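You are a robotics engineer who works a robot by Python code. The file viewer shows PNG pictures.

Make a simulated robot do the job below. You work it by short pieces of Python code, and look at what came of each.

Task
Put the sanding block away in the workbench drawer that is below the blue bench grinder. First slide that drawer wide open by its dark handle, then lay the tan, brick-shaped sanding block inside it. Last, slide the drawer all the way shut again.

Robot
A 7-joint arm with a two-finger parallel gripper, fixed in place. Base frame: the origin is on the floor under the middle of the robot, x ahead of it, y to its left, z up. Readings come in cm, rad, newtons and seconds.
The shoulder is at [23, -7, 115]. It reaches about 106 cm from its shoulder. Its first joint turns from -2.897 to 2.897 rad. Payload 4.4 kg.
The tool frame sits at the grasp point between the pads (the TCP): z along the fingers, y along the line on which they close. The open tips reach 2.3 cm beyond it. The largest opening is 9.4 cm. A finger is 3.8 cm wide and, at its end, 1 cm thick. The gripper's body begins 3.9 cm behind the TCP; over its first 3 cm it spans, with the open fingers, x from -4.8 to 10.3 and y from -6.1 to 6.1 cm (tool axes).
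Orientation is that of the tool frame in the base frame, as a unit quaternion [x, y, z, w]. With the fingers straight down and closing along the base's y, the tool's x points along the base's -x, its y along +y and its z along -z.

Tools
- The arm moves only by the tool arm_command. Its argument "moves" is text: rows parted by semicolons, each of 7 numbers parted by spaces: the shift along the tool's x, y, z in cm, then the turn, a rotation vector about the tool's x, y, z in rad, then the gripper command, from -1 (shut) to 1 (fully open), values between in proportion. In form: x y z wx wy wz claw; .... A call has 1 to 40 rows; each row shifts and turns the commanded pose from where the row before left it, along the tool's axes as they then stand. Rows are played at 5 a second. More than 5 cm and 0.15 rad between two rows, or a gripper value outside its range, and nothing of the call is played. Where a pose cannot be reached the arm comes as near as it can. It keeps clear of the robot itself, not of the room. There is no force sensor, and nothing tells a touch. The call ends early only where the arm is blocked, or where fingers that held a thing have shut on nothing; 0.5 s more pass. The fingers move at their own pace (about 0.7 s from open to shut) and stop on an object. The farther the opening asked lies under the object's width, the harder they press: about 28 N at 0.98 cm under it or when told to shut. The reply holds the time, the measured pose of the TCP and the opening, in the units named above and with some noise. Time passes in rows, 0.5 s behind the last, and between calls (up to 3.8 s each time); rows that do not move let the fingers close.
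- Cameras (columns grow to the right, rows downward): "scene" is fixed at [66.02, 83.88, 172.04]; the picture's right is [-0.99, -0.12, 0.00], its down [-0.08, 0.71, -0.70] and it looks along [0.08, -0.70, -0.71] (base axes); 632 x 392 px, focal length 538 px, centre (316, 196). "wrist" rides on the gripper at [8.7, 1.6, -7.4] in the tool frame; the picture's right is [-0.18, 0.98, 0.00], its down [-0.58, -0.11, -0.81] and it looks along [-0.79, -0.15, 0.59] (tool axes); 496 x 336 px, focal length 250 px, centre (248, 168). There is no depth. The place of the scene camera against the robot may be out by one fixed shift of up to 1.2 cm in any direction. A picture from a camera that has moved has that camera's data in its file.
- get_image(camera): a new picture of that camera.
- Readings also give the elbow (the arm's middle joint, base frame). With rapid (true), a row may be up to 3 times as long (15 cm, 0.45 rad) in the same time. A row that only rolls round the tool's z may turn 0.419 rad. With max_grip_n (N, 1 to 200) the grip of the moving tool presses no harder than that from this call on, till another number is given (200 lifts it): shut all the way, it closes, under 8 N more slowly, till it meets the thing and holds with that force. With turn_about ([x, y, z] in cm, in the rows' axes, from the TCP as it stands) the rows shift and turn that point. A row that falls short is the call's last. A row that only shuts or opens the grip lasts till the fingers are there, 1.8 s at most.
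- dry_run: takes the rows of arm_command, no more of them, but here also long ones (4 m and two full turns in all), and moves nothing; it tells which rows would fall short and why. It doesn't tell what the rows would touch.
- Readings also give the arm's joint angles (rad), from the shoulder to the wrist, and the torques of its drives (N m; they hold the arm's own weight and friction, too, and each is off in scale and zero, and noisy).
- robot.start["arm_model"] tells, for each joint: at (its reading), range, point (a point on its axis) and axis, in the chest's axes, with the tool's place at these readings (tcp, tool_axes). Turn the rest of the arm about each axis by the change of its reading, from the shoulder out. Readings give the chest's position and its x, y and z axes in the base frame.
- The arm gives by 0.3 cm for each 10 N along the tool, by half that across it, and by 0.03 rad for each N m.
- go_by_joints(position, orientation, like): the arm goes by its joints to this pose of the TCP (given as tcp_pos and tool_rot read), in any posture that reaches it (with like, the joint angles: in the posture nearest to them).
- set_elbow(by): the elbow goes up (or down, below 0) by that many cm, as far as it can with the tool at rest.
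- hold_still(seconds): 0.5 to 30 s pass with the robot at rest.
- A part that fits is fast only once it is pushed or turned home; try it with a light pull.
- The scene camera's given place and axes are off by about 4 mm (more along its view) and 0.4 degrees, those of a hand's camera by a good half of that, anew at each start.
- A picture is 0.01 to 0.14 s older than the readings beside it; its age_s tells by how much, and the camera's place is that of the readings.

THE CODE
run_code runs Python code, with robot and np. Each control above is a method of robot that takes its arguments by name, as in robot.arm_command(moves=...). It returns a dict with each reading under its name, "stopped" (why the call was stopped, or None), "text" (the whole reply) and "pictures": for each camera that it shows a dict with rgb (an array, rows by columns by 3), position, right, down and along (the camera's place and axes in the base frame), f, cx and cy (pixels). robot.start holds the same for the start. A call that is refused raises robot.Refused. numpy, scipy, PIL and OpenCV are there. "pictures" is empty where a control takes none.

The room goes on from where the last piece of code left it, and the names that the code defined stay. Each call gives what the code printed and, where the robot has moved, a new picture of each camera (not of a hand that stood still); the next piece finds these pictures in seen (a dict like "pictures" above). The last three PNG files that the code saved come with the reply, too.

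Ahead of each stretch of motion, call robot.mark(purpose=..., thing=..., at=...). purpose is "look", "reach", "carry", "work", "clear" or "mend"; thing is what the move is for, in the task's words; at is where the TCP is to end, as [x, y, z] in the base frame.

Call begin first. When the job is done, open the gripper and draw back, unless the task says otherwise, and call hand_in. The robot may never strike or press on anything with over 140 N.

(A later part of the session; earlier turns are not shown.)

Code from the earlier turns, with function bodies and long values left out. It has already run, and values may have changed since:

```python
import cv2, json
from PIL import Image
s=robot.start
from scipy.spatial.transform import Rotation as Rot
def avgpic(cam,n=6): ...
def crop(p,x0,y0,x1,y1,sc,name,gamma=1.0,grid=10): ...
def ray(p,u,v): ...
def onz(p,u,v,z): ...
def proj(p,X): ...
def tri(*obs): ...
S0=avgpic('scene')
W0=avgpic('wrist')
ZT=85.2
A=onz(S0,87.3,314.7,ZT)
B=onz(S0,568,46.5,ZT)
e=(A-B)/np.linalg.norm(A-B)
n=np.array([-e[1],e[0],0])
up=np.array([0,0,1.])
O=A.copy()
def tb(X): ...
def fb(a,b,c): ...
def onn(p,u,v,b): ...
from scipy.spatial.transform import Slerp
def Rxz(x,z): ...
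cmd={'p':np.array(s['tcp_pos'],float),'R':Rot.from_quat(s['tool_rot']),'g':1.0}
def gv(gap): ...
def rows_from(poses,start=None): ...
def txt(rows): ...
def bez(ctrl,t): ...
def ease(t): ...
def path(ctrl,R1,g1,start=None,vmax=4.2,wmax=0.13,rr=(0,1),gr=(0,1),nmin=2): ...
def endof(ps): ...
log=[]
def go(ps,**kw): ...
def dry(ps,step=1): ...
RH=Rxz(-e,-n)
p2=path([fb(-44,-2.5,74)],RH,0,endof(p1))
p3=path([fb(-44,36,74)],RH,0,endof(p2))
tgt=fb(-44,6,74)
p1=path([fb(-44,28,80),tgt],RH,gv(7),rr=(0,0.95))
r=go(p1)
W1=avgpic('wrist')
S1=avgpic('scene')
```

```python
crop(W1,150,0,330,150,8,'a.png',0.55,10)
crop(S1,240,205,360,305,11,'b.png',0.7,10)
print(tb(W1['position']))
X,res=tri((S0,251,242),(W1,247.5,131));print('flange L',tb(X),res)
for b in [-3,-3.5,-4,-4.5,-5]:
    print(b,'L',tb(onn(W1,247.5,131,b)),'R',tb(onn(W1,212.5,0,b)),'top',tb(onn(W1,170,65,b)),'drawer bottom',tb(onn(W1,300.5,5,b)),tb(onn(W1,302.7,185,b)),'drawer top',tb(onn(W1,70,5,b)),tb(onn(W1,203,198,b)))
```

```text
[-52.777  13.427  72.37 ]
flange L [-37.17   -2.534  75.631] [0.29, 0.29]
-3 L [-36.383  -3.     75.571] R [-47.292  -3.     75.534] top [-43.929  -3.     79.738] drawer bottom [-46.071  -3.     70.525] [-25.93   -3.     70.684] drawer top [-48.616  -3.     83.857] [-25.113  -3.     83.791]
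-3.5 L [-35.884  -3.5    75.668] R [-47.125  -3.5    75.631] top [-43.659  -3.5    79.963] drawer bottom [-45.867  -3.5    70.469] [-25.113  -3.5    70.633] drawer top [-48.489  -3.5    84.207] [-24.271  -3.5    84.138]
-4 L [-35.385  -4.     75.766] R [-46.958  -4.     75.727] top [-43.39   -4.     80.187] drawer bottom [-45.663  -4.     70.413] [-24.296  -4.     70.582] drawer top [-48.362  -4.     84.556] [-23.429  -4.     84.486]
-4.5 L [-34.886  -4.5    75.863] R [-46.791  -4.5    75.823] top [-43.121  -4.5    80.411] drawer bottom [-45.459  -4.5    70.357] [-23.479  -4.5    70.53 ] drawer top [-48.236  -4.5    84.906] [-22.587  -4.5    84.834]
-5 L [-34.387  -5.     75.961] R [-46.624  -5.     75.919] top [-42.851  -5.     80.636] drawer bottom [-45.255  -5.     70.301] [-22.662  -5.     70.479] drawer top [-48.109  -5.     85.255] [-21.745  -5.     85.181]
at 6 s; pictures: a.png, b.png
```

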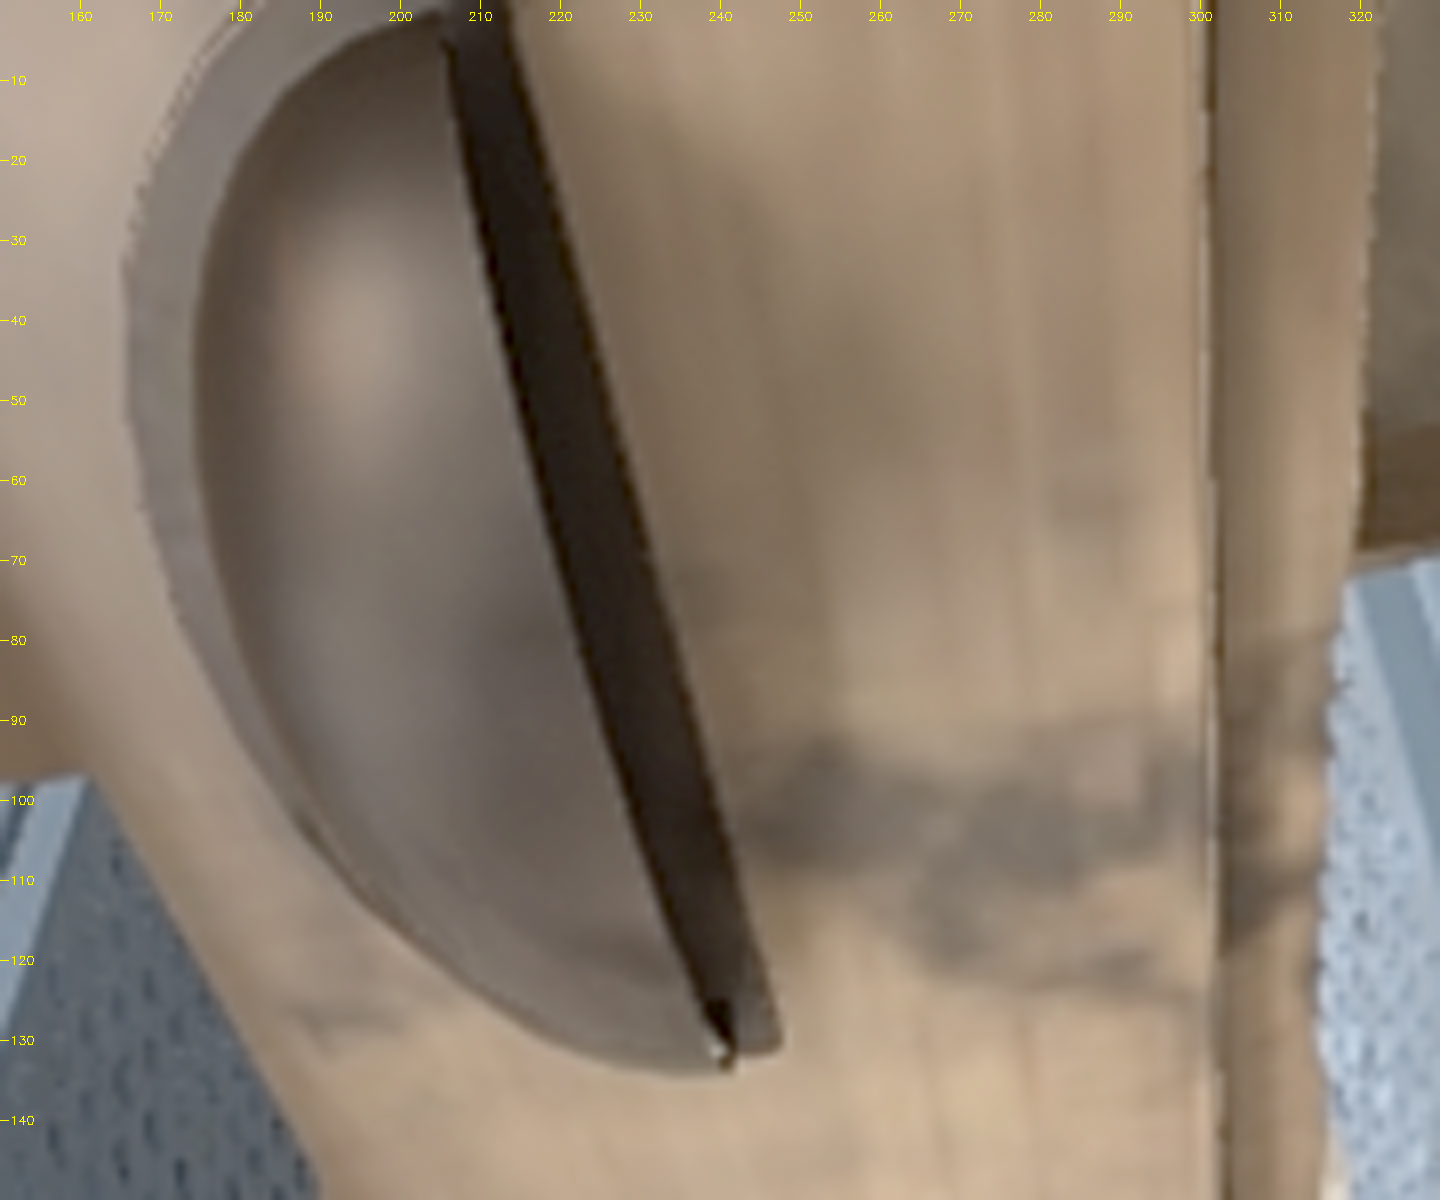

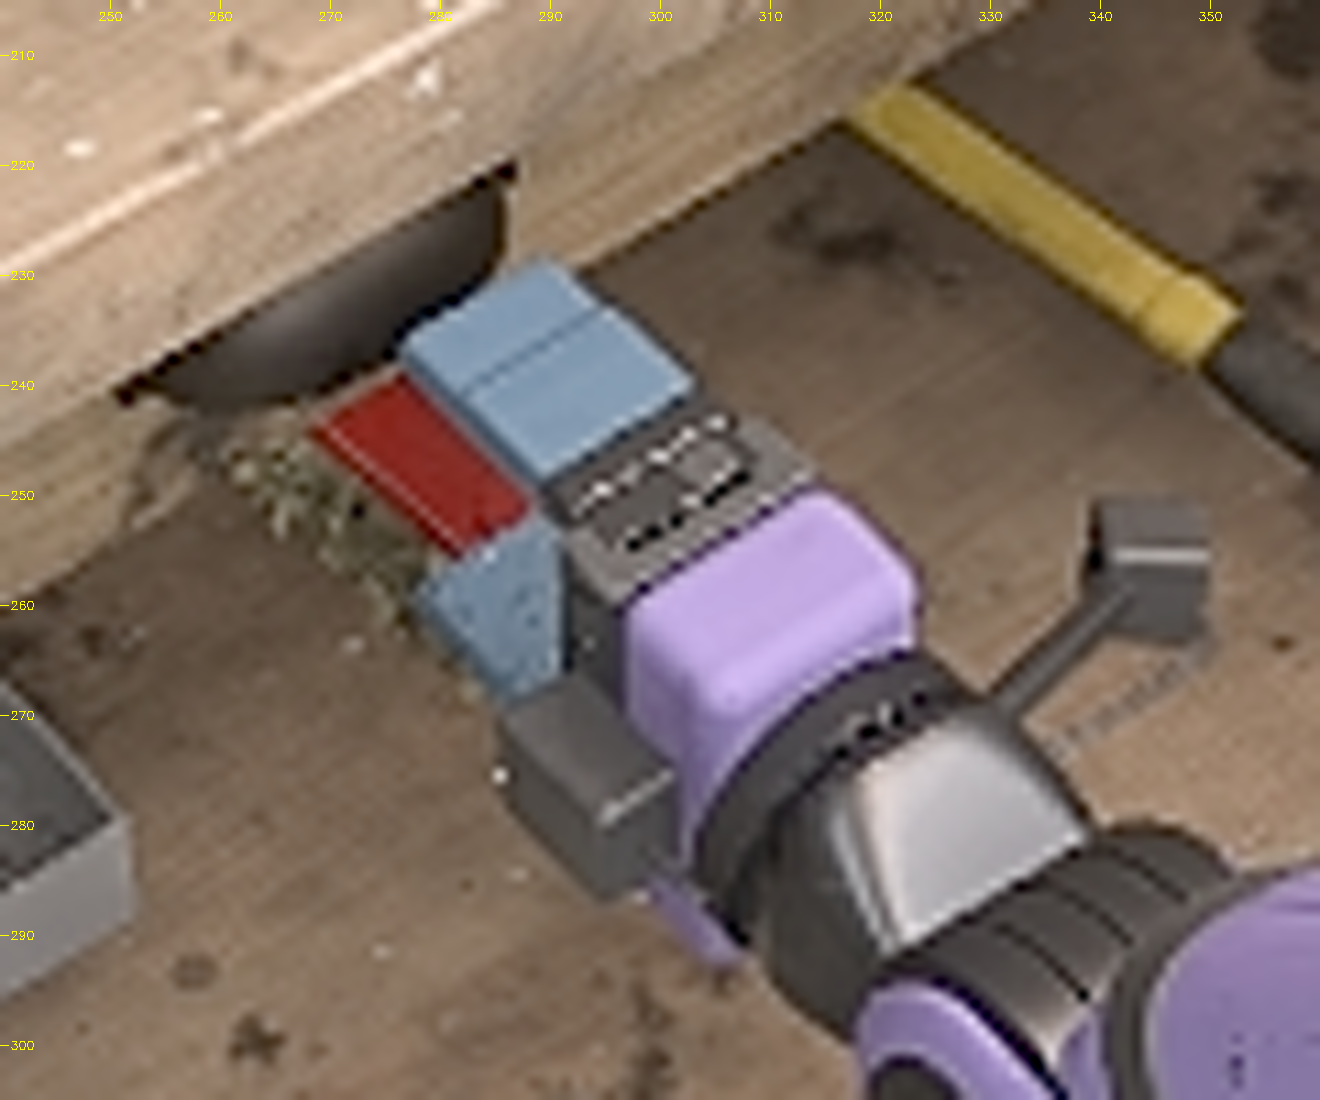

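```python
def slope(p,u,v):
    o,d=ray(p,u,v);o=tb(o);return o[1],o[2],(d[2]/(d@n))
def isect(a,b):
    b0,z0,k0=a;b1,z1,k1=b
    bb=(z1-z0+k0*b0-k1*b1)/(k0-k1);return round(bb,2),round(z0+k0*(bb-b0),2)
print('top edge W1-S',isect(slope(W1,0,143),slope(S0,200,252)),isect(slope(W1,85,203),slope(S0,200,252)))
print('top edge W1-W0',isect(slope(W1,0,143),slope(W0,165,184)),isect(slope(W1,85,203),slope(W0,210,198.5)))
print('low edge W1-S',isect(slope(W1,0,70),slope(S0,248,240.5)),isect(slope(W1,105,167),slope(S0,150,297.5)))
print('low edge W1-W0',isect(slope(W1,0,70),slope(W0,93,145)),isect(slope(W1,105,167),slope(W0,222,188.3)))
print('drawer bottom W1-S',isect(slope(W1,301,5),slope(S0,300,225.5)),isect(slope(W1,302.7,185),slope(S0,170,302)))
print('drawer bottom W1-W0',isect(slope(W1,301,5),slope(W0,100,120.5)),isect(slope(W1,302.7,185),slope(W0,222.7,168.3)))
Rm=Rot.from_quat(r['tool_rot']);Pm=np.array(r['tcp_pos'])
for pt in [(-1.9,-4.53,2.3),(1.9,-4.53,2.3),(-1.9,3.53,2.3),(1.9,3.53,2.3),(1.9,-3.53,2.3),(-1.9,-3.53,2.3)]:
    X=Pm+Rm.apply(pt);print(pt,proj(S1,X),proj(W1,X))
R0=Rot.from_quat(s['tool_rot']);P0=np.array(s['tcp_pos'])
for pt in [(-1.9,5.69,2.3),(1.9,5.69,2.3),(-1.9,4.69,2.3)]:
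    print(pt,proj(S0,P0+R0.apply(pt)))
crop(W1,0,0,220,220,6,'a.png',1.0,10)
crop(S0,0,180,330,392,5,'b.png',0.8,20)
```

```text
top edge W1-S (np.float64(3.29), np.float64(89.27)) (np.float64(3.4), np.float64(89.4))
top edge W1-W0 (np.float64(4.32), np.float64(87.55)) (np.float64(4.35), np.float64(87.78))
low edge W1-S (np.float64(3.19), np.float64(84.63)) (np.float64(3.31), np.float64(84.56))
low edge W1-W0 (np.float64(4.54), np.float64(83.01)) (np.float64(4.58), np.float64(83.03))
drawer bottom W1-S (np.float64(-3.5), np.float64(70.44)) (np.float64(-3.34), np.float64(70.65))
drawer bottom W1-W0 (np.float64(-0.22), np.float64(70.81)) (np.float64(-0.72), np.float64(70.92))
(-1.9, -4.53, 2.3) [283.406 241.307] [178.458 155.343]
(1.9, -4.53, 2.3) [296.818 233.29 ] [146.764 106.44 ]
(-1.9, 3.53, 2.3) [284.725 263.308] [314.684 138.302]
(1.9, 3.53, 2.3) [297.522 255.359] [316.957  79.384]
(1.9, -3.53, 2.3) [296.909 236.139] [166.038 103.376]
(-1.9, -3.53, 2.3) [283.577 244.149] [194.181 153.376]
(-1.9, 5.69, 2.3) [522.705 359.507]
(1.9, 5.69, 2.3) [557.07  363.144]
(-1.9, 4.69, 2.3) [521.407 351.546]
at 6 s; pictures: a.png, b.png
```

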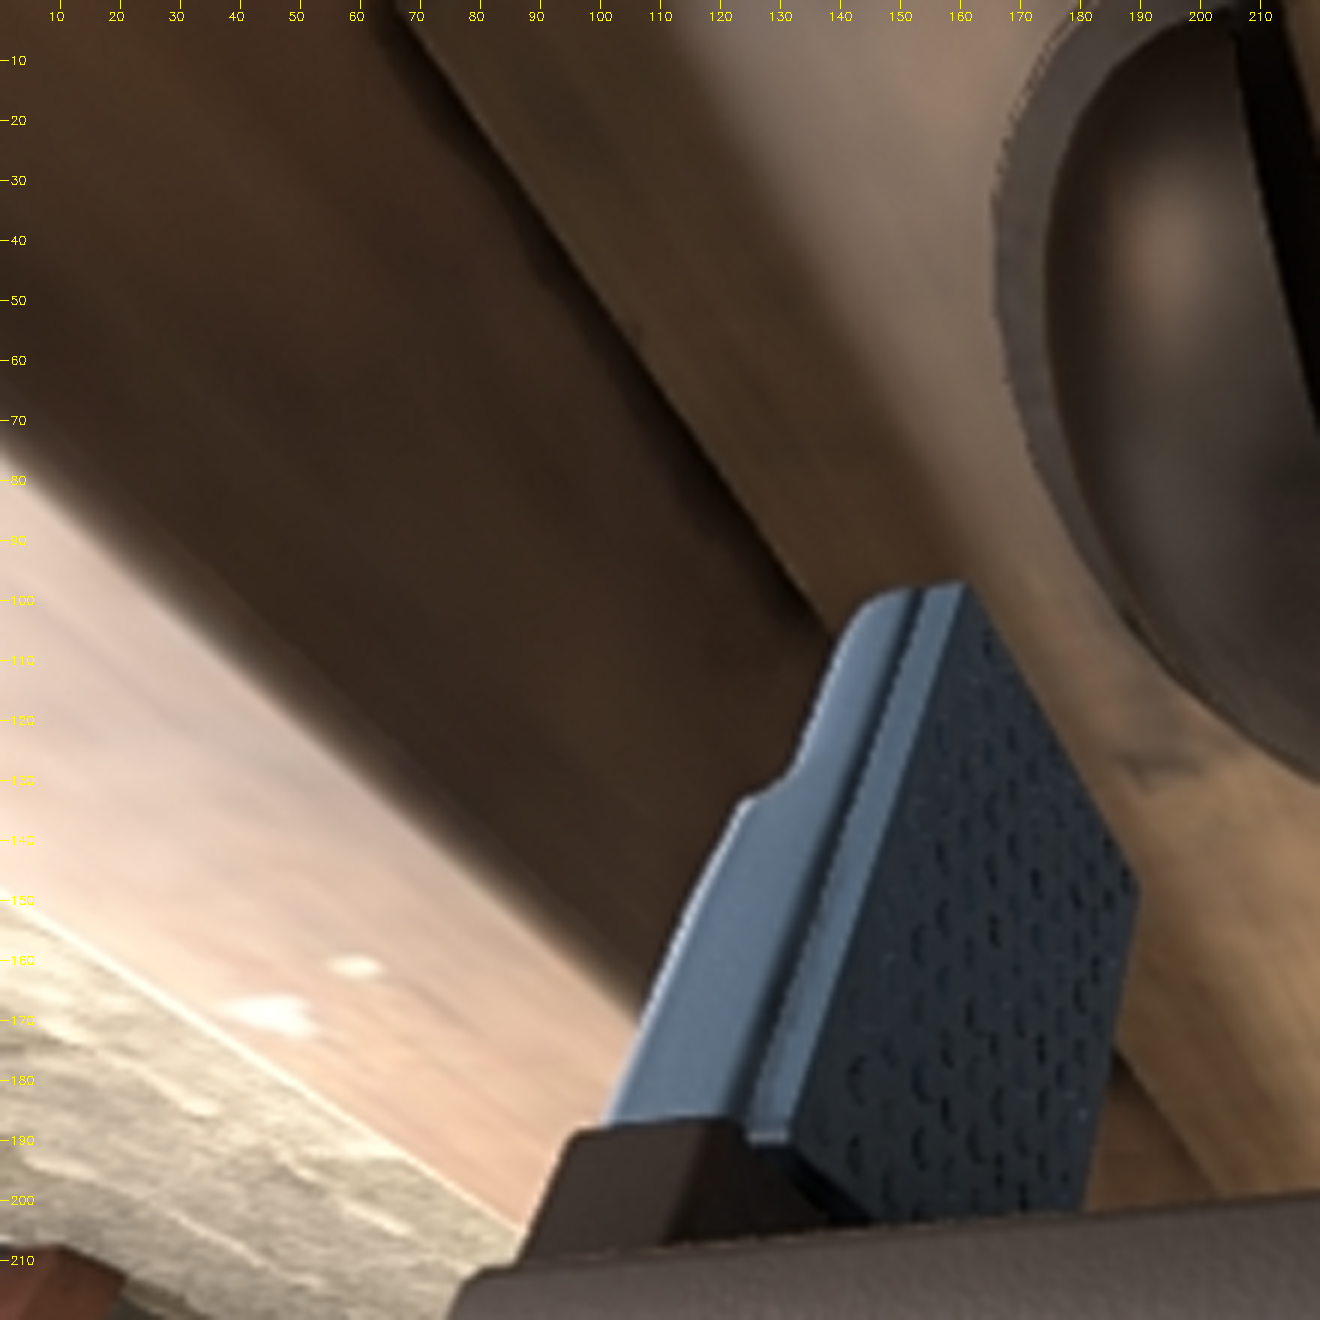

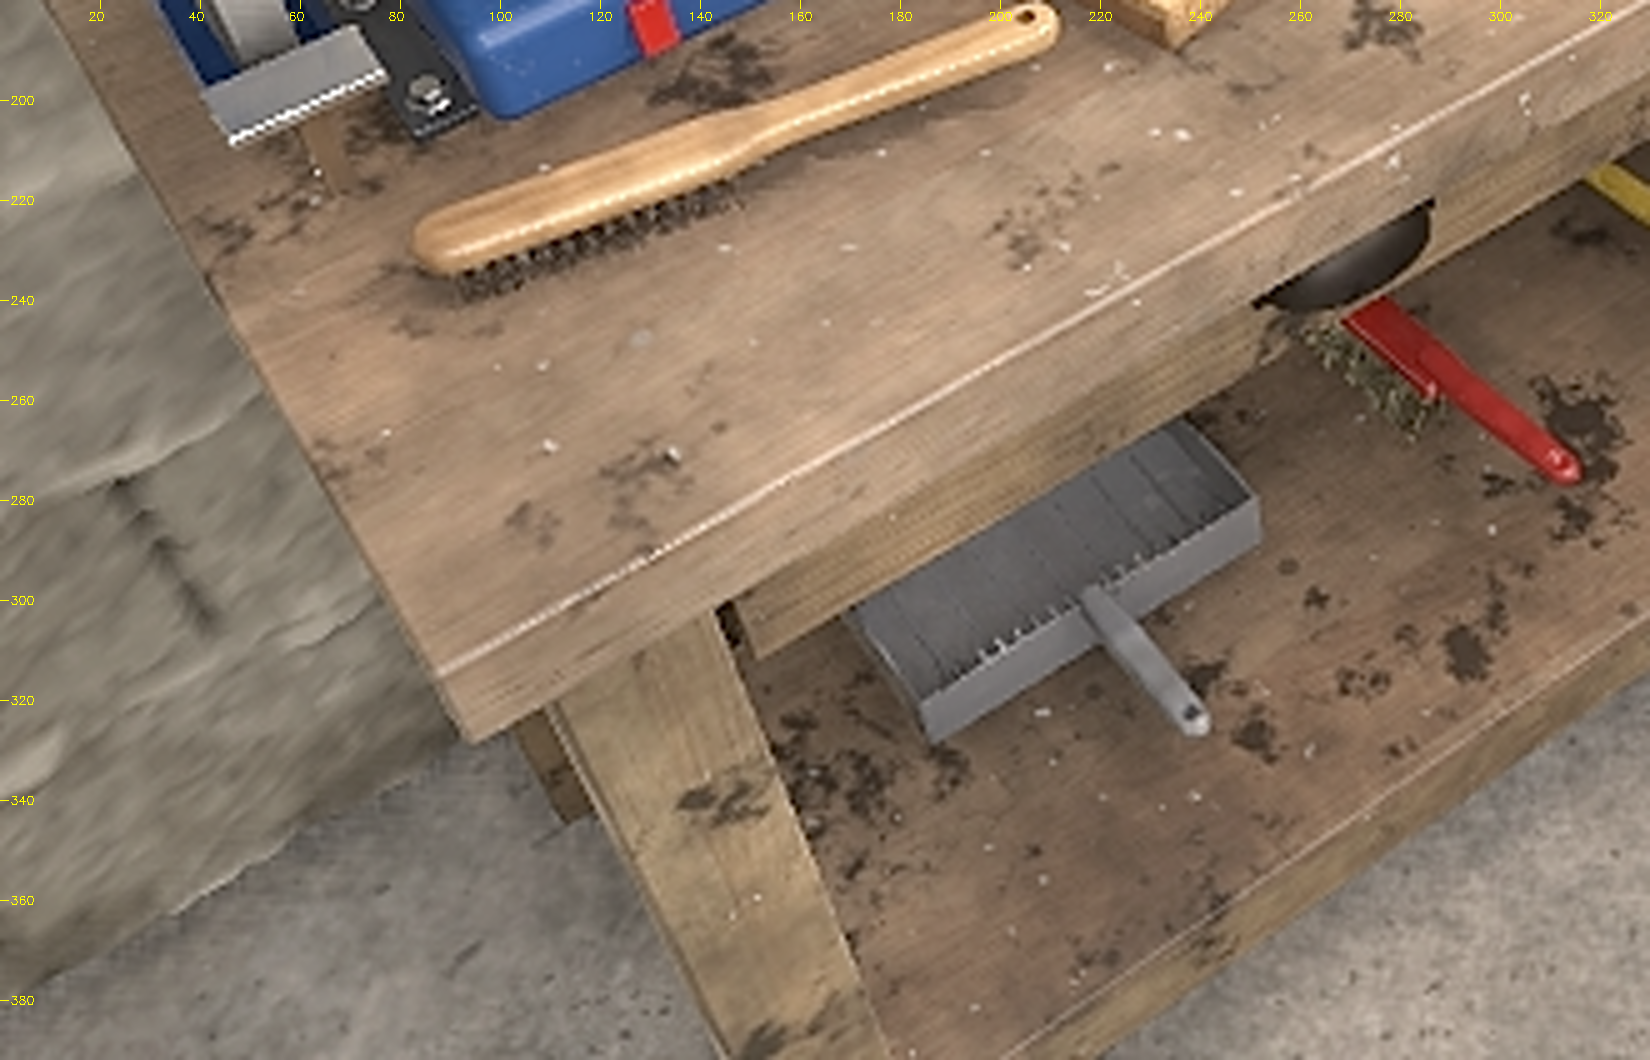

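```python
crop(W0,300,50,440,200,8,'a.png',0.8,10)
crop(W1,290,50,430,200,8,'b.png',0.8,10)
crop(S0,490,290,600,370,12,'c.png',0.8,10)
```

```text
at 6 s; pictures: a.png, b.png, c.png
```

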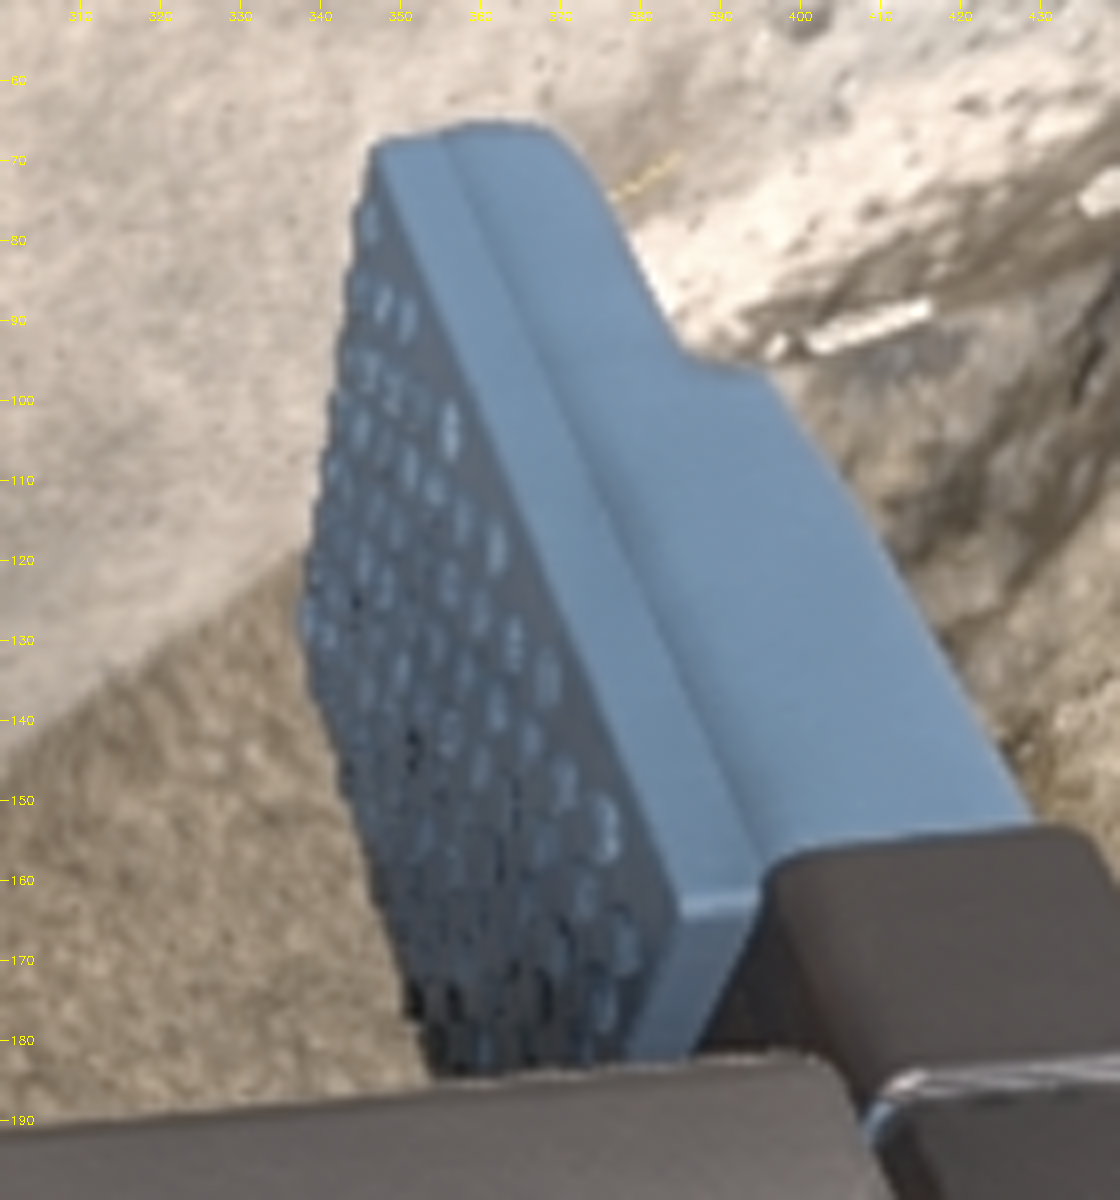

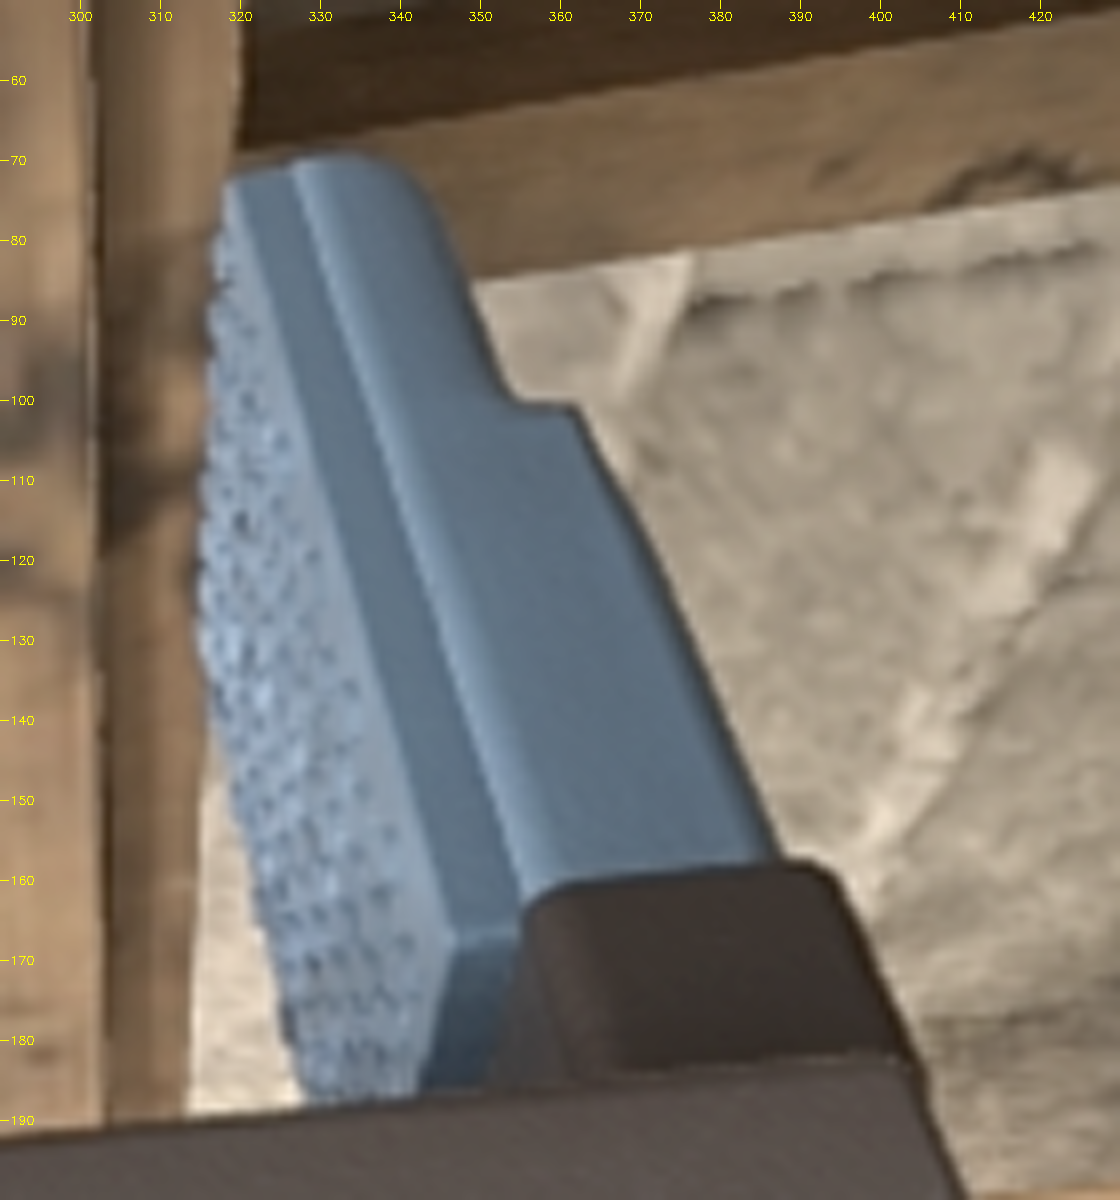

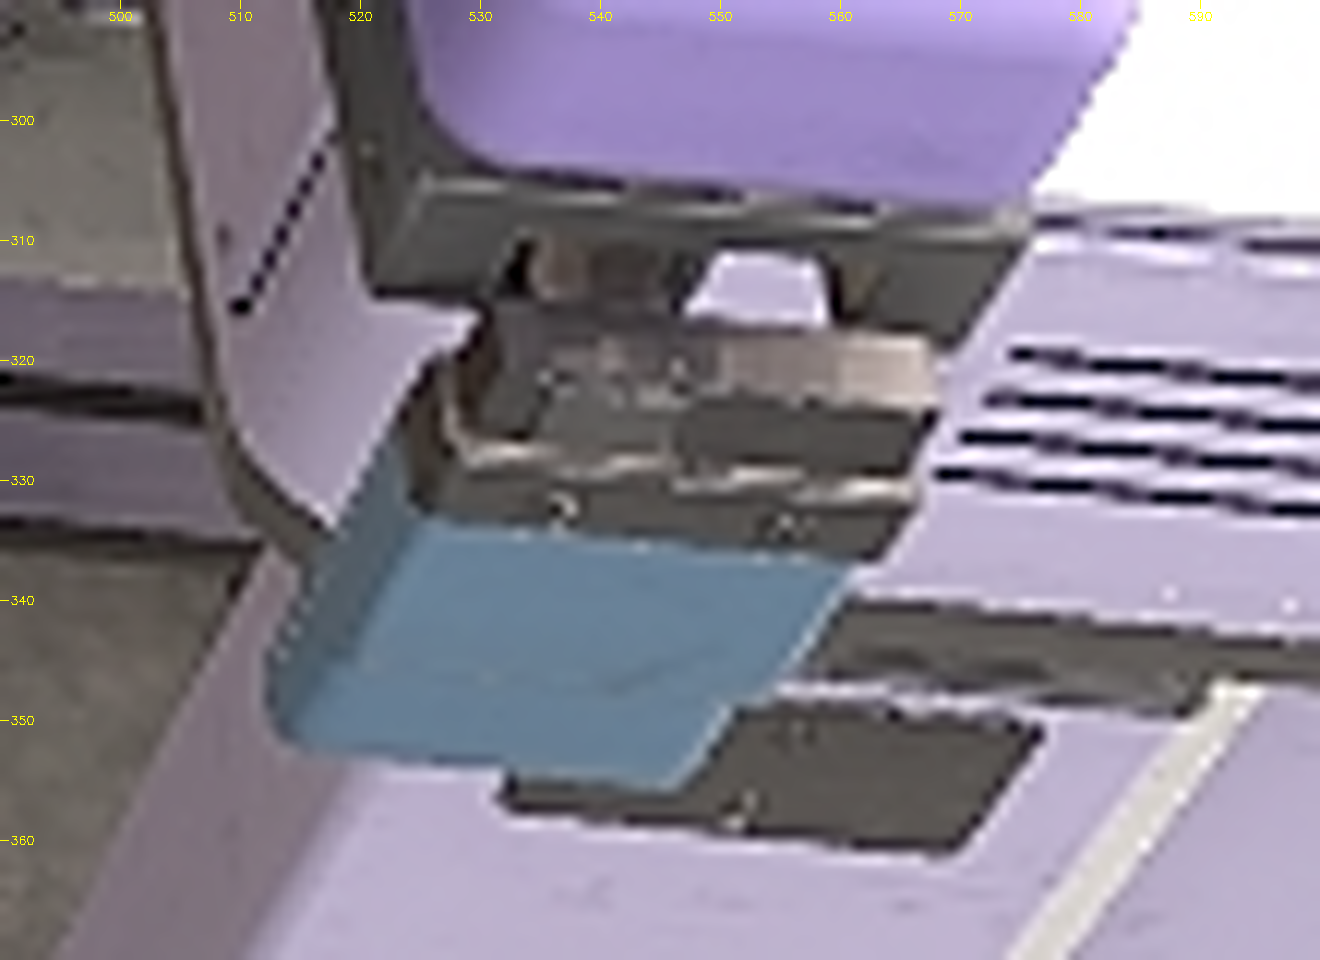

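```python
from scipy.optimize import least_squares
def camR(p):
    M=np.stack([p['right'],p['down'],p['along']],1);U,_,Vt=np.linalg.svd(M);return U@Vt
w=r['pictures']['wrist']
tc=Rm.inv().apply(w['position']-Pm); Rc=Rm.as_matrix().T@camR(w)
w=s['pictures']['wrist']
tc0=R0.inv().apply(w['position']-P0); Rc0=R0.as_matrix().T@camR(w)
print(tc,tc0,Rc,Rc0)
tc=np.array([8.7,1.6,-7.4]); Rc=Rot.from_matrix([Rc,Rc0]).mean().as_matrix()
def toolpose(W):
    R=camR(W)@Rc.T; return W['position']-R@tc,R
def corr(p,c):
    M=camR(p);q=dict(p);q['position']=p['position']+M@c[:3];M=M@Rot.from_rotvec(c[3:6]).as_matrix()
    q['right'],q['down'],q['along']=M.T;return q
def tp(W,pt):
    P,R=toolpose(W);return P+R@np.array(pt)
print(toolpose(W0)[0],toolpose(W1)[0])
pics={'S':S0,'W0':W0,'W1':W1}
g0=4.74;g1=3.58
known=[('W0',tp(W0,(1.9,-g0,2.3)),(138.3,100.5),1.5),('W0',tp(W0,(-1.9,-g0,2.3)),(171.7,148.7),1.5),('W0',tp(W0,(1.9,g0,2.3)),(346.5,67.8),1.5),('W0',tp(W0,(-1.9,g0,2.3)),(337.7,129.5),2),
('W1',tp(W1,(1.9,-g1,2.3)),(160.7,97),1.5),('W1',tp(W1,(-1.9,-g1,2.3)),(190,147),1.5),('W1',tp(W1,(1.9,g1,2.3)),(318.5,72),1.5),('W1',tp(W1,(-1.9,g1,2.3)),(315,131),2),
('S',tp(W1,(-1.9,-4.4,2.3)),(276,236.2),0.8),('S',tp(W1,(1.9,-4.4,2.3)),(289.7,228.2),0.8),('S',tp(W1,(-1.9,g1,2.3)),(277.3,258.5),0.8),
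('S',tp(W0,(-1.9,5.6,2.25)),(513.5,352.3),1.5),('S',tp(W0,(1.9,5.6,2.25)),(546.5,356),1.5),('S',tp(W0,(-1.9,g0,2.3)),(512,345.5),1.5)]
matches={'sp1':[('S',304.2,126.8),('W0',26.2,178.7)],'sp2':[('S',346.2,152.4),('W0',15,149)],
'dL':[('S',151.5,312),('W0',222.7,168.3)],'w1':[('S',227.3,240.3),('W1',59.5,161)],
'panhole':[('S',238.3,322.3),('W0',172.7,87.7)],'panR':[('S',251.3,279.2),('W0',138,91.5)],'panL':[('S',184.3,320.3),('W0',188,114)],
'legst':[('S',145,340),('W0',234,157),('W1',427,213)]}
ontop=['sp1','sp2']
lines={'top':[('S',87.5,314.7),('S',186,260.2),('S',220,241.5),('S',311,190.5),('S',420,129.8),('S',488,90.5),('W0',0,132.5),('W0',85,159.7),('W0',165,184),('W0',210,198.3),('W1',0,147),('W1',87,204.5)],
'low':[('S',94.5,329),('S',146,300),('S',250.5,239.7),('S',286,219.3),('S',370,171.2),('W0',0,113),('W0',93,145),('W0',168,171),('W0',224,189),('W1',0,71),('W1',105,166)],
'db':[('S',151.5,312),('S',190,290),('S',280,237.3),('S',316,215.8),('W0',10,86.5),('W0',109,124),('W0',172,149),('W0',222.7,168.3),('W1',301,5),('W1',302.7,185)]}
def fit(verbose=True):
    names=list(matches);ln=list(lines)
    x0=[np.zeros(13)]+[tri(*[(pics[c],u,v) for c,u,v in matches[k]])[0] for k in names]+[np.array([0,80.])]*len(ln)
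    x0=np.concatenate(x0)
    def unpack(x):
        C={k:corr(p,x[:6] if k[0]=='S' else x[6:12]) for k,p in pics.items()}
        X={k:x[13+3*i:16+3*i] for i,k in enumerate(names)};o=13+3*len(names)
        L={k:x[o+2*i:o+2*i+2] for i,k in enumerate(ln)}
        return C,X,L
    def res(x,lab=False):
        C,X,L=unpack(x);R=[];ee=Rot.from_rotvec([0,0,x[12]]).apply(e)
        R.append(('prior',np.r_[x[:3]/0.8,x[3:6]/0.005,x[6:9]/0.17,x[9:12]/0.003]))
        for c,P,uv,sg in known: R.append(('k'+c,(proj(C[c],P)-uv)/sg))
        for k in names:
            R.append((k,np.concatenate([(proj(C[c],X[k])-(u,v))/0.7 for c,u,v in matches[k]])))
        for k in ontop: R.append(('z'+k,np.array([(X[k][2]-L['top'][1]-0.1)/0.15])))
        for k in ln:
            P=fb(-42,*L[k]);rr=[]
            for c,u,v in lines[k]:
                o,d=ray(C[c],u,v);N=np.cross(P-o,ee);N/=np.linalg.norm(N);rr.append(N@d*C[c]['f']/(1.2 if c=='W1' else 0.6))
            R.append((k,np.array(rr)))
        return R if lab else np.concatenate([a for _,a in R])
    f=least_squares(res,x0,loss='soft_l1',x_scale='jac');x=f.x;C,X,L=unpack(x)
    if verbose:
        for k,a in res(x,True): print(k,a.round(1))
    sd=np.sqrt(np.diag(np.linalg.inv(f.jac.T@f.jac)))
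    print(x[:13]);print({k:tb(v) for k,v in X.items()});print(L,sd[-2*len(ln):])
    return x,C,X,L
x,C,X,L=fit()
```

```text
Traceback (most recent call last):
  File "code11", line 5, in <module>
    w=r['pictures']['wrist']
      ~~~~~~~~~~~~~^^^^^^^^^
KeyError: 'wrist'
at 6 s; pictures: none, as the robot has not moved
```

```python
tc=Rm.inv().apply(W1['position']-Pm); Rc=Rm.as_matrix().T@camR(W1)
w=s['pictures']['wrist']
tc0=R0.inv().apply(w['position']-P0); Rc0=R0.as_matrix().T@camR(w)
print(tc,tc0,Rc,Rc0)
tc=np.array([8.7,1.6,-7.4]); Rc=Rot.from_matrix([Rc,Rc0]).mean().as_matrix()
def toolpose(W):
    R=camR(W)@Rc.T; return W['position']-R@tc,R
def corr(p,c):
    M=camR(p);q=dict(p);q['position']=p['position']+M@c[:3];M=M@Rot.from_rotvec(c[3:6]).as_matrix()
    q['right'],q['down'],q['along']=M.T;return q
def tp(W,pt):
    P,R=toolpose(W);return P+R@np.array(pt)
print(toolpose(W0)[0],toolpose(W1)[0])
pics={'S':S0,'W0':W0,'W1':W1}
g0=4.74;g1=3.58
known=[('W0',tp(W0,(1.9,-g0,2.3)),(138.3,100.5),1.5),('W0',tp(W0,(-1.9,-g0,2.3)),(171.7,148.7),1.5),('W0',tp(W0,(1.9,g0,2.3)),(346.5,67.8),1.5),('W0',tp(W0,(-1.9,g0,2.3)),(337.7,129.5),2),
('W1',tp(W1,(1.9,-g1,2.3)),(160.7,97),1.5),('W1',tp(W1,(-1.9,-g1,2.3)),(190,147),1.5),('W1',tp(W1,(1.9,g1,2.3)),(318.5,72),1.5),('W1',tp(W1,(-1.9,g1,2.3)),(315,131),2),
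('S',tp(W1,(-1.9,-4.4,2.3)),(276,236.2),0.8),('S',tp(W1,(1.9,-4.4,2.3)),(289.7,228.2),0.8),('S',tp(W1,(-1.9,g1,2.3)),(277.3,258.5),0.8),
('S',tp(W0,(-1.9,5.6,2.25)),(513.5,352.3),1.5),('S',tp(W0,(1.9,5.6,2.25)),(546.5,356),1.5),('S',tp(W0,(-1.9,g0,2.3)),(512,345.5),1.5)]
matches={'sp1':[('S',304.2,126.8),('W0',26.2,178.7)],'sp2':[('S',346.2,152.4),('W0',15,149)],
'dL':[('S',151.5,312),('W0',222.7,168.3)],'w1':[('S',227.3,240.3),('W1',59.5,161)],
'panhole':[('S',238.3,322.3),('W0',172.7,87.7)],'panR':[('S',251.3,279.2),('W0',138,91.5)],'panL':[('S',184.3,320.3),('W0',188,114)],
'legst':[('S',145,340),('W0',234,157),('W1',427,213)]}
ontop=['sp1','sp2']
lines={'top':[('S',87.5,314.7),('S',186,260.2),('S',220,241.5),('S',311,190.5),('S',420,129.8),('S',488,90.5),('W0',0,132.5),('W0',85,159.7),('W0',165,184),('W0',210,198.3),('W1',0,147),('W1',87,204.5)],
'low':[('S',94.5,329),('S',146,300),('S',250.5,239.7),('S',286,219.3),('S',370,171.2),('W0',0,113),('W0',93,145),('W0',168,171),('W0',224,189),('W1',0,71),('W1',105,166)],
'db':[('S',151.5,312),('S',190,290),('S',280,237.3),('S',316,215.8),('W0',10,86.5),('W0',109,124),('W0',172,149),('W0',222.7,168.3),('W1',301,5),('W1',302.7,185)]}
def fit(verbose=True):
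    names=list(matches);ln=list(lines)
    x0=[np.zeros(13)]+[tri(*[(pics[c],u,v) for c,u,v in matches[k]])[0] for k in names]+[np.array([0,80.])]*len(ln)
    x0=np.concatenate(x0)
    def unpack(x):
        C={k:corr(p,x[:6] if k[0]=='S' else x[6:12]) for k,p in pics.items()}
        X={k:x[13+3*i:16+3*i] for i,k in enumerate(names)};o=13+3*len(names)
        L={k:x[o+2*i:o+2*i+2] for i,k in enumerate(ln)}
        return C,X,L
    def res(x,lab=False):
        C,X,L=unpack(x);R=[];ee=Rot.from_rotvec([0,0,x[12]]).apply(e)
        R.append(('prior',np.r_[x[:3]/0.8,x[3:6]/0.005,x[6:9]/0.17,x[9:12]/0.003]))
        for c,P,uv,sg in known: R.append(('k'+c,(proj(C[c],P)-uv)/sg))
        for k in names:
            R.append((k,np.concatenate([(proj(C[c],X[k])-(u,v))/0.7 for c,u,v in matches[k]])))
        for k in ontop: R.append(('z'+k,np.array([(X[k][2]-L['top'][1]-0.1)/0.15])))
        for k in ln:
            P=fb(-42,*L[k]);rr=[]
            for c,u,v in lines[k]:
                o,d=ray(C[c],u,v);N=np.cross(P-o,ee);N/=np.linalg.norm(N);rr.append(N@d*C[c]['f']/(1.2 if c=='W1' else 0.6))
            R.append((k,np.array(rr)))
        return R if lab else np.concatenate([a for _,a in R])
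    f=least_squares(res,x0,loss='soft_l1',x_scale='jac');x=f.x;C,X,L=unpack(x)
    if verbose:
        for k,a in res(x,True): print(k,a.round(1))
    sd=np.sqrt(np.diag(np.linalg.inv(f.jac.T@f.jac)))
    print(x[:13]);print({k:tb(v) for k,v in X.items()});print(L,sd[-2*len(ln):])
    return x,C,X,L
x,C,X,L=fit()
```

```text
[ 8.842  1.759 -7.311] [ 8.895  1.79  -7.412] [[-0.185 -0.584 -0.791]
 [ 0.983 -0.11  -0.148]
 [-0.001 -0.804  0.594]] [[-0.183 -0.58  -0.794]
 [ 0.983 -0.109 -0.147]
 [-0.002 -0.807  0.59 ]]
[ 44.096  45.886 117.626] [79.547  7.386 74.028]
prior [ 0.8  0.5 -0.1 -1.2  1.8 -0.1  1.5  0.3  1.3  0.4 -1.1 -1. ]
kW0 [-0.  -0.3]
kW0 [0.4 1.6]
kW0 [-0.  -0.8]
kW0 [-0.1  0.5]
kW1 [ 0.2 -0.4]
kW1 [0.5 1.2]
kW1 [-0.4 -0.6]
kW1 [0.2 1.1]
kS [0.  0.2]
kS [-0.3  0.3]
kS [ 0.1 -0.4]
kS [-0.5  0.1]
kS [ 0.2 -0. ]
kS [-0.3  0.2]
sp1 [0.2 0.1 0.  0.4]
sp2 [-0.2  0.2 -0.1 -0.1]
dL [-0.  -0.1  0.1 -0.1]
w1 [  1.1 -89.3   0.5   0.4]
panhole [ 0.   0.2 -0.2  0.2]
panR [ 0.  -0.4  0.4 -0.3]
panL [ 0.  0. -0.  0.]
legst [ -0.   21.5  -6.6 -26.5  -0.7  -0.3]
zsp1 [-0.2]
zsp2 [0.1]
top [ 0.5 -0.1 -0.5 -0.3 -0.5  1.3  0.1  0.8 -0.3 -0.1 -0.1  0. ]
low [ 0.3 -0.5 -0.   0.  -0.1 -0.   0.3  0.9 -0.8  0.  -0.1]
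db [ 0.9 -0.  -0.4  0.1 -0.2 -0.9  0.1 -0.2 -0.3  1.1]
[ 0.626  0.412 -0.08  -0.006  0.009 -0.001  0.261  0.055  0.213  0.001
 -0.003 -0.003 -0.004]
{'sp1': array([-64.4  , -14.117,  87.69 ]), 'sp2': array([-66.113,  -0.268,  87.737]), 'dL': array([-12.231,  -1.702,  70.057]), 'w1': array([-35.774,  -2.703,  95.679]), 'panhole': array([-35.869, -10.53 ,  29.881]), 'panR': array([-48.083, -21.758,  29.086]), 'panL': array([-23.803, -21.922,  28.844]), 'legst': array([-7.934, -6.114, 49.392])}
{'top': array([ 4.326, 87.619]), 'low': array([ 4.381, 82.972]), 'db': array([-1.019, 70.606])} [0.078 0.127 0.082 0.11  0.191 0.091]
at 6 s; pictures: none, as the robot has not moved
```

```python
q=robot.get_image(camera='wrist');print(q.keys(),q['text'])
tc=np.array([8.87,1.77,-7.36])
known=[('W0',tp(W0,(1.9,-g0,2.3)),(138.3,100.5),2),('W0',tp(W0,(-1.9,-g0,2.3)),(171.7,148.7),2),('W0',tp(W0,(1.9,g0,2.3)),(346.5,67.8),2),('W0',tp(W0,(-1.9,g0,2.3)),(337.7,129.5),2),
('W1',tp(W1,(1.9,-g1,2.3)),(160.7,97),2),('W1',tp(W1,(-1.9,-g1,2.3)),(190,147),2),('W1',tp(W1,(1.9,g1,2.3)),(318.5,72),2),('W1',tp(W1,(-1.9,g1,2.3)),(315,131),2),
('S',tp(W1,(-1.9,-4.4,2.3)),(276,236.2),0.8),('S',tp(W1,(1.9,-4.4,2.3)),(289.7,228.2),0.8),('S',tp(W1,(-1.9,g1,2.3)),(277.3,258.5),0.8),
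('S',tp(W0,(-1.9,5.6,2.25)),(513.5,352.3),1.5),('S',tp(W0,(1.9,5.6,2.25)),(546.5,356),1.5),('S',tp(W0,(-1.9,g0,2.3)),(512,345.5),1.5)]
matches.pop('w1');matches.pop('legst')
matches['flL']=[('S',250.7,242),('W1',247.5,131)]
x,C,X,L=fit()
for b in [-0.5,-1,-1.5,-2]:
    W=C['W1'];S=C['S']
    print(b,'L',tb(onn(W,247.5,131,b)),'R',tb(onn(W,213.5,0,b)),'top',tb(onn(W,177,65,b)),'scene',tb(onn(S,250.7,242,b)),tb(onn(S,287,221.5,b)), 'dtop',tb(onn(W,70,5,b)))
```

```text
dict_keys(['stopped', 'text', 'taken', 'pictures']) taken
prior [ 0.8  0.3  0.3 -1.5  1.6 -0.   0.4  1.2  1.6 -0.3  0.2 -0.6]
kW0 [ 0.3 -0.2]
kW0 [0.4 1. ]
kW0 [-0.3 -0.5]
kW0 [-0.4  0.3]
kW1 [ 0.4 -0.3]
kW1 [0.5 0.7]
kW1 [-0.4 -0.4]
kW1 [-0.   0.9]
kS [0.2 0.4]
kS [-0.1  0.4]
kS [ 0.4 -0.2]
kS [-0.4 -0. ]
kS [ 0.4 -0.1]
kS [-0.1  0.1]
sp1 [ 0.2  0.1 -0.   0.5]
sp2 [-0.1  0.2 -0.1 -0. ]
dL [-0.  -0.   0.1 -0. ]
panhole [ 0.   0.3 -0.4  0.3]
panR [ 0.  -0.2  0.3 -0.2]
panL [ 0.   0.1 -0.2  0.2]
flL [ 0.  -0.1  0.   0. ]
zsp1 [-0.2]
zsp2 [0.1]
top [ 0.5 -0.2 -0.6 -0.3 -0.5  1.3 -0.1  0.8 -0.2  0.2 -0.1  0.1]
low [ 0.2 -0.5 -0.   0.  -0.1 -0.1  0.3  1.1 -0.6 -0.  -0. ]
db [ 0.7 -0.1 -0.4  0.  -0.1 -0.8  0.4  0.1 -0.3  0.8]
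[ 0.629  0.236  0.23  -0.007  0.008 -0.     0.069  0.206  0.267 -0.001
  0.001 -0.002 -0.006]
{'sp1': array([-64.054, -13.942,  87.899]), 'sp2': array([-65.785,  -0.172,  87.941]), 'dL': array([-12.126,  -1.51 ,  70.542]), 'panhole': array([-35.504, -10.222,  30.656]), 'panR': array([-47.61 , -21.355,  29.872]), 'panL': array([-23.502, -21.49 ,  29.709]), 'flL': array([-38.027,  -0.972,  75.168])}
{'top': array([ 4.367, 87.834]), 'low': array([ 4.413, 83.192]), 'db': array([-1.072, 70.746])} [0.082 0.125 0.082 0.109 0.178 0.094]
-0.5 L [-38.501  -0.5    75.078] R [-47.756  -0.5    75.011] top [-44.824  -0.5    78.209] scene [-37.764  -0.5    75.786] [-48.139  -0.5    75.566] dtop [-48.875  -0.5    82.13 ]
-1 L [-38.002  -1.     75.175] R [-47.588  -1.     75.106] top [-44.551  -1.     78.419] scene [-38.035  -1.     75.103] [-48.484  -1.     74.882] dtop [-48.748  -1.     82.48 ]
-1.5 L [-37.502  -1.5    75.272] R [-47.42   -1.5    75.201] top [-44.278  -1.5    78.629] scene [-38.307  -1.5    74.421] [-48.829  -1.5    74.198] dtop [-48.62  -1.5   82.83]
-2 L [-37.002  -2.     75.37 ] R [-47.252  -2.     75.296] top [-44.005  -2.     78.838] scene [-38.578  -2.     73.739] [-49.174  -2.     73.514] dtop [-48.493  -2.     83.181]
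at 6 s; pictures: none, as the robot has not moved
```

```python
cS=x[:6].copy();cW=x[6:12].copy()
# new bench frame: origin on the shut drawer face at the handle's middle
Onew=fb(-43.3,-1.1,0); e=Rot.from_rotvec([0,0,x[12]]).apply(e); n=np.array([-e[1],e[0],0]); O=Onew
print(O,e,n)
S=C['S'];W=C['W1']
for uv in [(253,240.5), (258,242.5), (265,242), (272,239.8), (279,235.7), (284,230.5), (286,225), (285.5,222)]:
    print(tb(onz(S,*uv,75.15)))
def overlay(p,pts,x0,y0,x1,y1,sc,name,gamma=0.7):
    crop(p,x0,y0,x1,y1,sc,name,gamma,10 if sc>5 else 20);im=np.array(Image.open(name))
    for u,v in proj(p,np.array(pts)): cv2.circle(im,(int((u-x0)*sc),int((v-y0)*sc)),2,(0,255,0),-1)
    Image.fromarray(im).save(name)
th=np.linspace(0,np.pi,40)
def cup(b=0,A=4.7,P=2.6,H=3.1,z=75.15): return [fb(A*np.cos(t),b+P*np.sin(t),z) for t in th]+[fb(A*np.cos(t),b+0.15,z+H*np.sin(t)) for t in th]
overlay(W,cup(),150,0,330,150,8,'a.png',0.55)
ZT=87.9
for z in [90.6,91]: print([tb(onz(S,u,v,z)) for u,v in [(197,162.5),(215,147.5),(252,166),(234,181.5)]])
print([tb(onz(S,u,v,ZT)) for u,v in [(199,171.5),(235,190.5),(252.3,174)]])
print('tcp',tb(toolpose(W1)[0]),tb(cmd['p']))
print('drawer R',tb(onn(S,367,184.7,0)),tb(onn(C['W0'],8,86,0)))
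for z in [90,95]: print(z,onz(S,490,105,z),onz(S,512,232,z))
```

```text
[85.177  2.902  0.   ] [0.706 0.708 0.   ] [-0.708  0.706  0.   ]
[ 4.615  0.12  75.15 ]
[ 4.044  1.331 75.15 ]
[ 2.692  2.21  75.15 ]
[ 1.044  2.674 75.15 ]
[-0.955  2.674 75.15 ]
[-2.814  2.109 75.15 ]
[-4.204  1.015 75.15 ]
[-4.674  0.174 75.15 ]
[array([  8.013, -15.021,  90.6  ]), array([  2.184, -16.965,  90.6  ]), array([-0.99 , -6.461, 90.6  ]), array([ 4.815, -4.747, 90.6  ])]
[array([  8.187, -14.596,  91.   ]), array([  2.386, -16.531,  91.   ]), array([-0.772, -6.078, 91.   ]), array([ 5.005, -4.373, 91.   ])]
[array([  8.009, -14.945,  87.9  ]), array([ 4.891, -4.739, 87.9  ]), array([-1.026, -6.777, 87.9  ])]
tcp [-0.634  7.194 74.198] [-0.74   7.096 74.   ]
drawer R [-31.547  -0.     71.156] [-31.484   0.     70.775]
90 [ 33.629 -32.755  90.   ] [33.984  9.952 90.   ]
95 [ 35.573 -25.622  95.   ] [35.906 14.472 95.   ]
at 6 s; pictures: a.png
```

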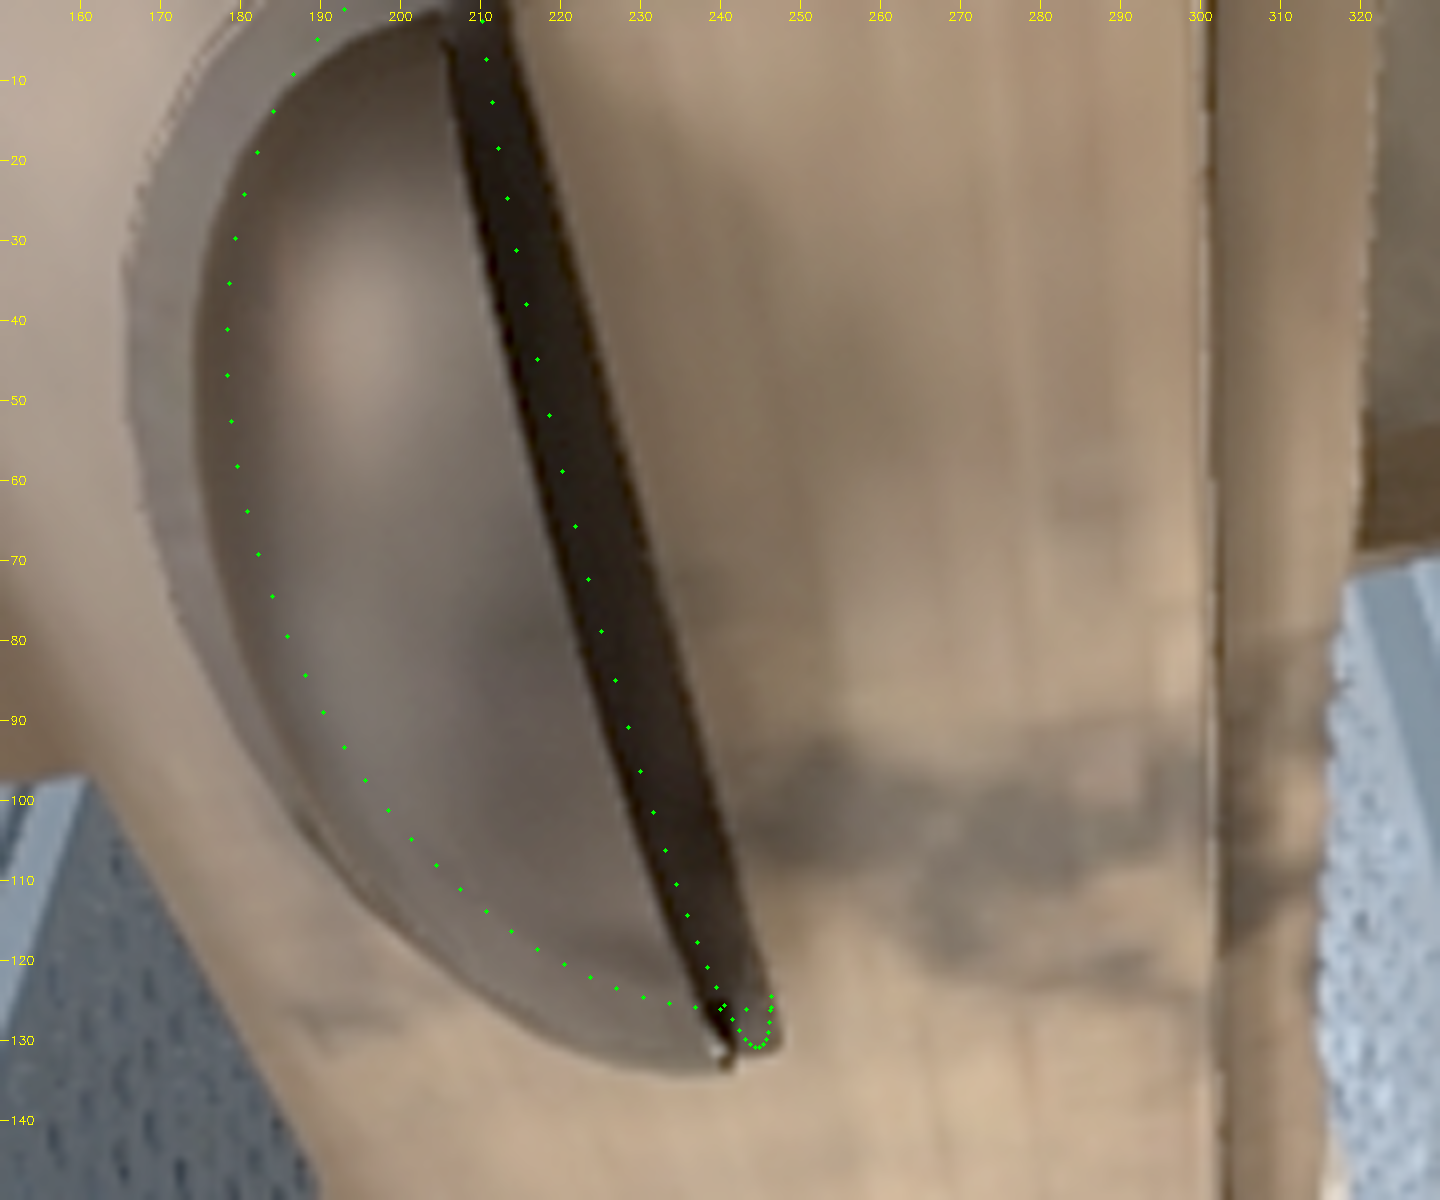

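```python
RH=Rxz(-e,-n)
tgt=fb(-0.1,2.6,76.85)
p=path([fb(-0.1,6.2,76.85),tgt],RH,gv(5.4),vmax=1.5)
robot.mark(purpose='reach',thing='dark handle of the drawer below the bench grinder',at=[float(v) for v in tgt])
r=go(p)
W2=avgpic('wrist');S2=avgpic('scene')
overlay(corr(W2,cW),cup(P=2.85,H=3.15,z=75.4),100,20,400,240,5,'a.png',0.55)
```

```text
t: 7.5
tcp_pos: [83.26, 4.73, 76.97]
tool_rot: [-0.272, 0.653, -0.653, 0.271]
finger_gap: 5.3
joint angles: [-1.168, 1.742, -0.846, 1.67, -1.103, 0.689, 1.447]
joint torques: [0.62, -34.58, -8.39, 2.09, 0.04, 1.02, -0.01]
elbow: [43.56, 33.59, 104.44]
joints allow a turn about the tool's z of: [1.222, -4.538]
chest position: [23.09, 0.04, 114.85]
chest axes: [[1.0, 0.0, -0.0013], [0.0, 1.0, -0.0005], [0.0013, 0.0005, 1.0]]
bench [-0.06   2.648 76.97 ] cmd [-0.1   2.6  76.85] rot err [-0.001 -0.002 -0.001]
at 8 s; pictures: scene, wrist, a.png
```

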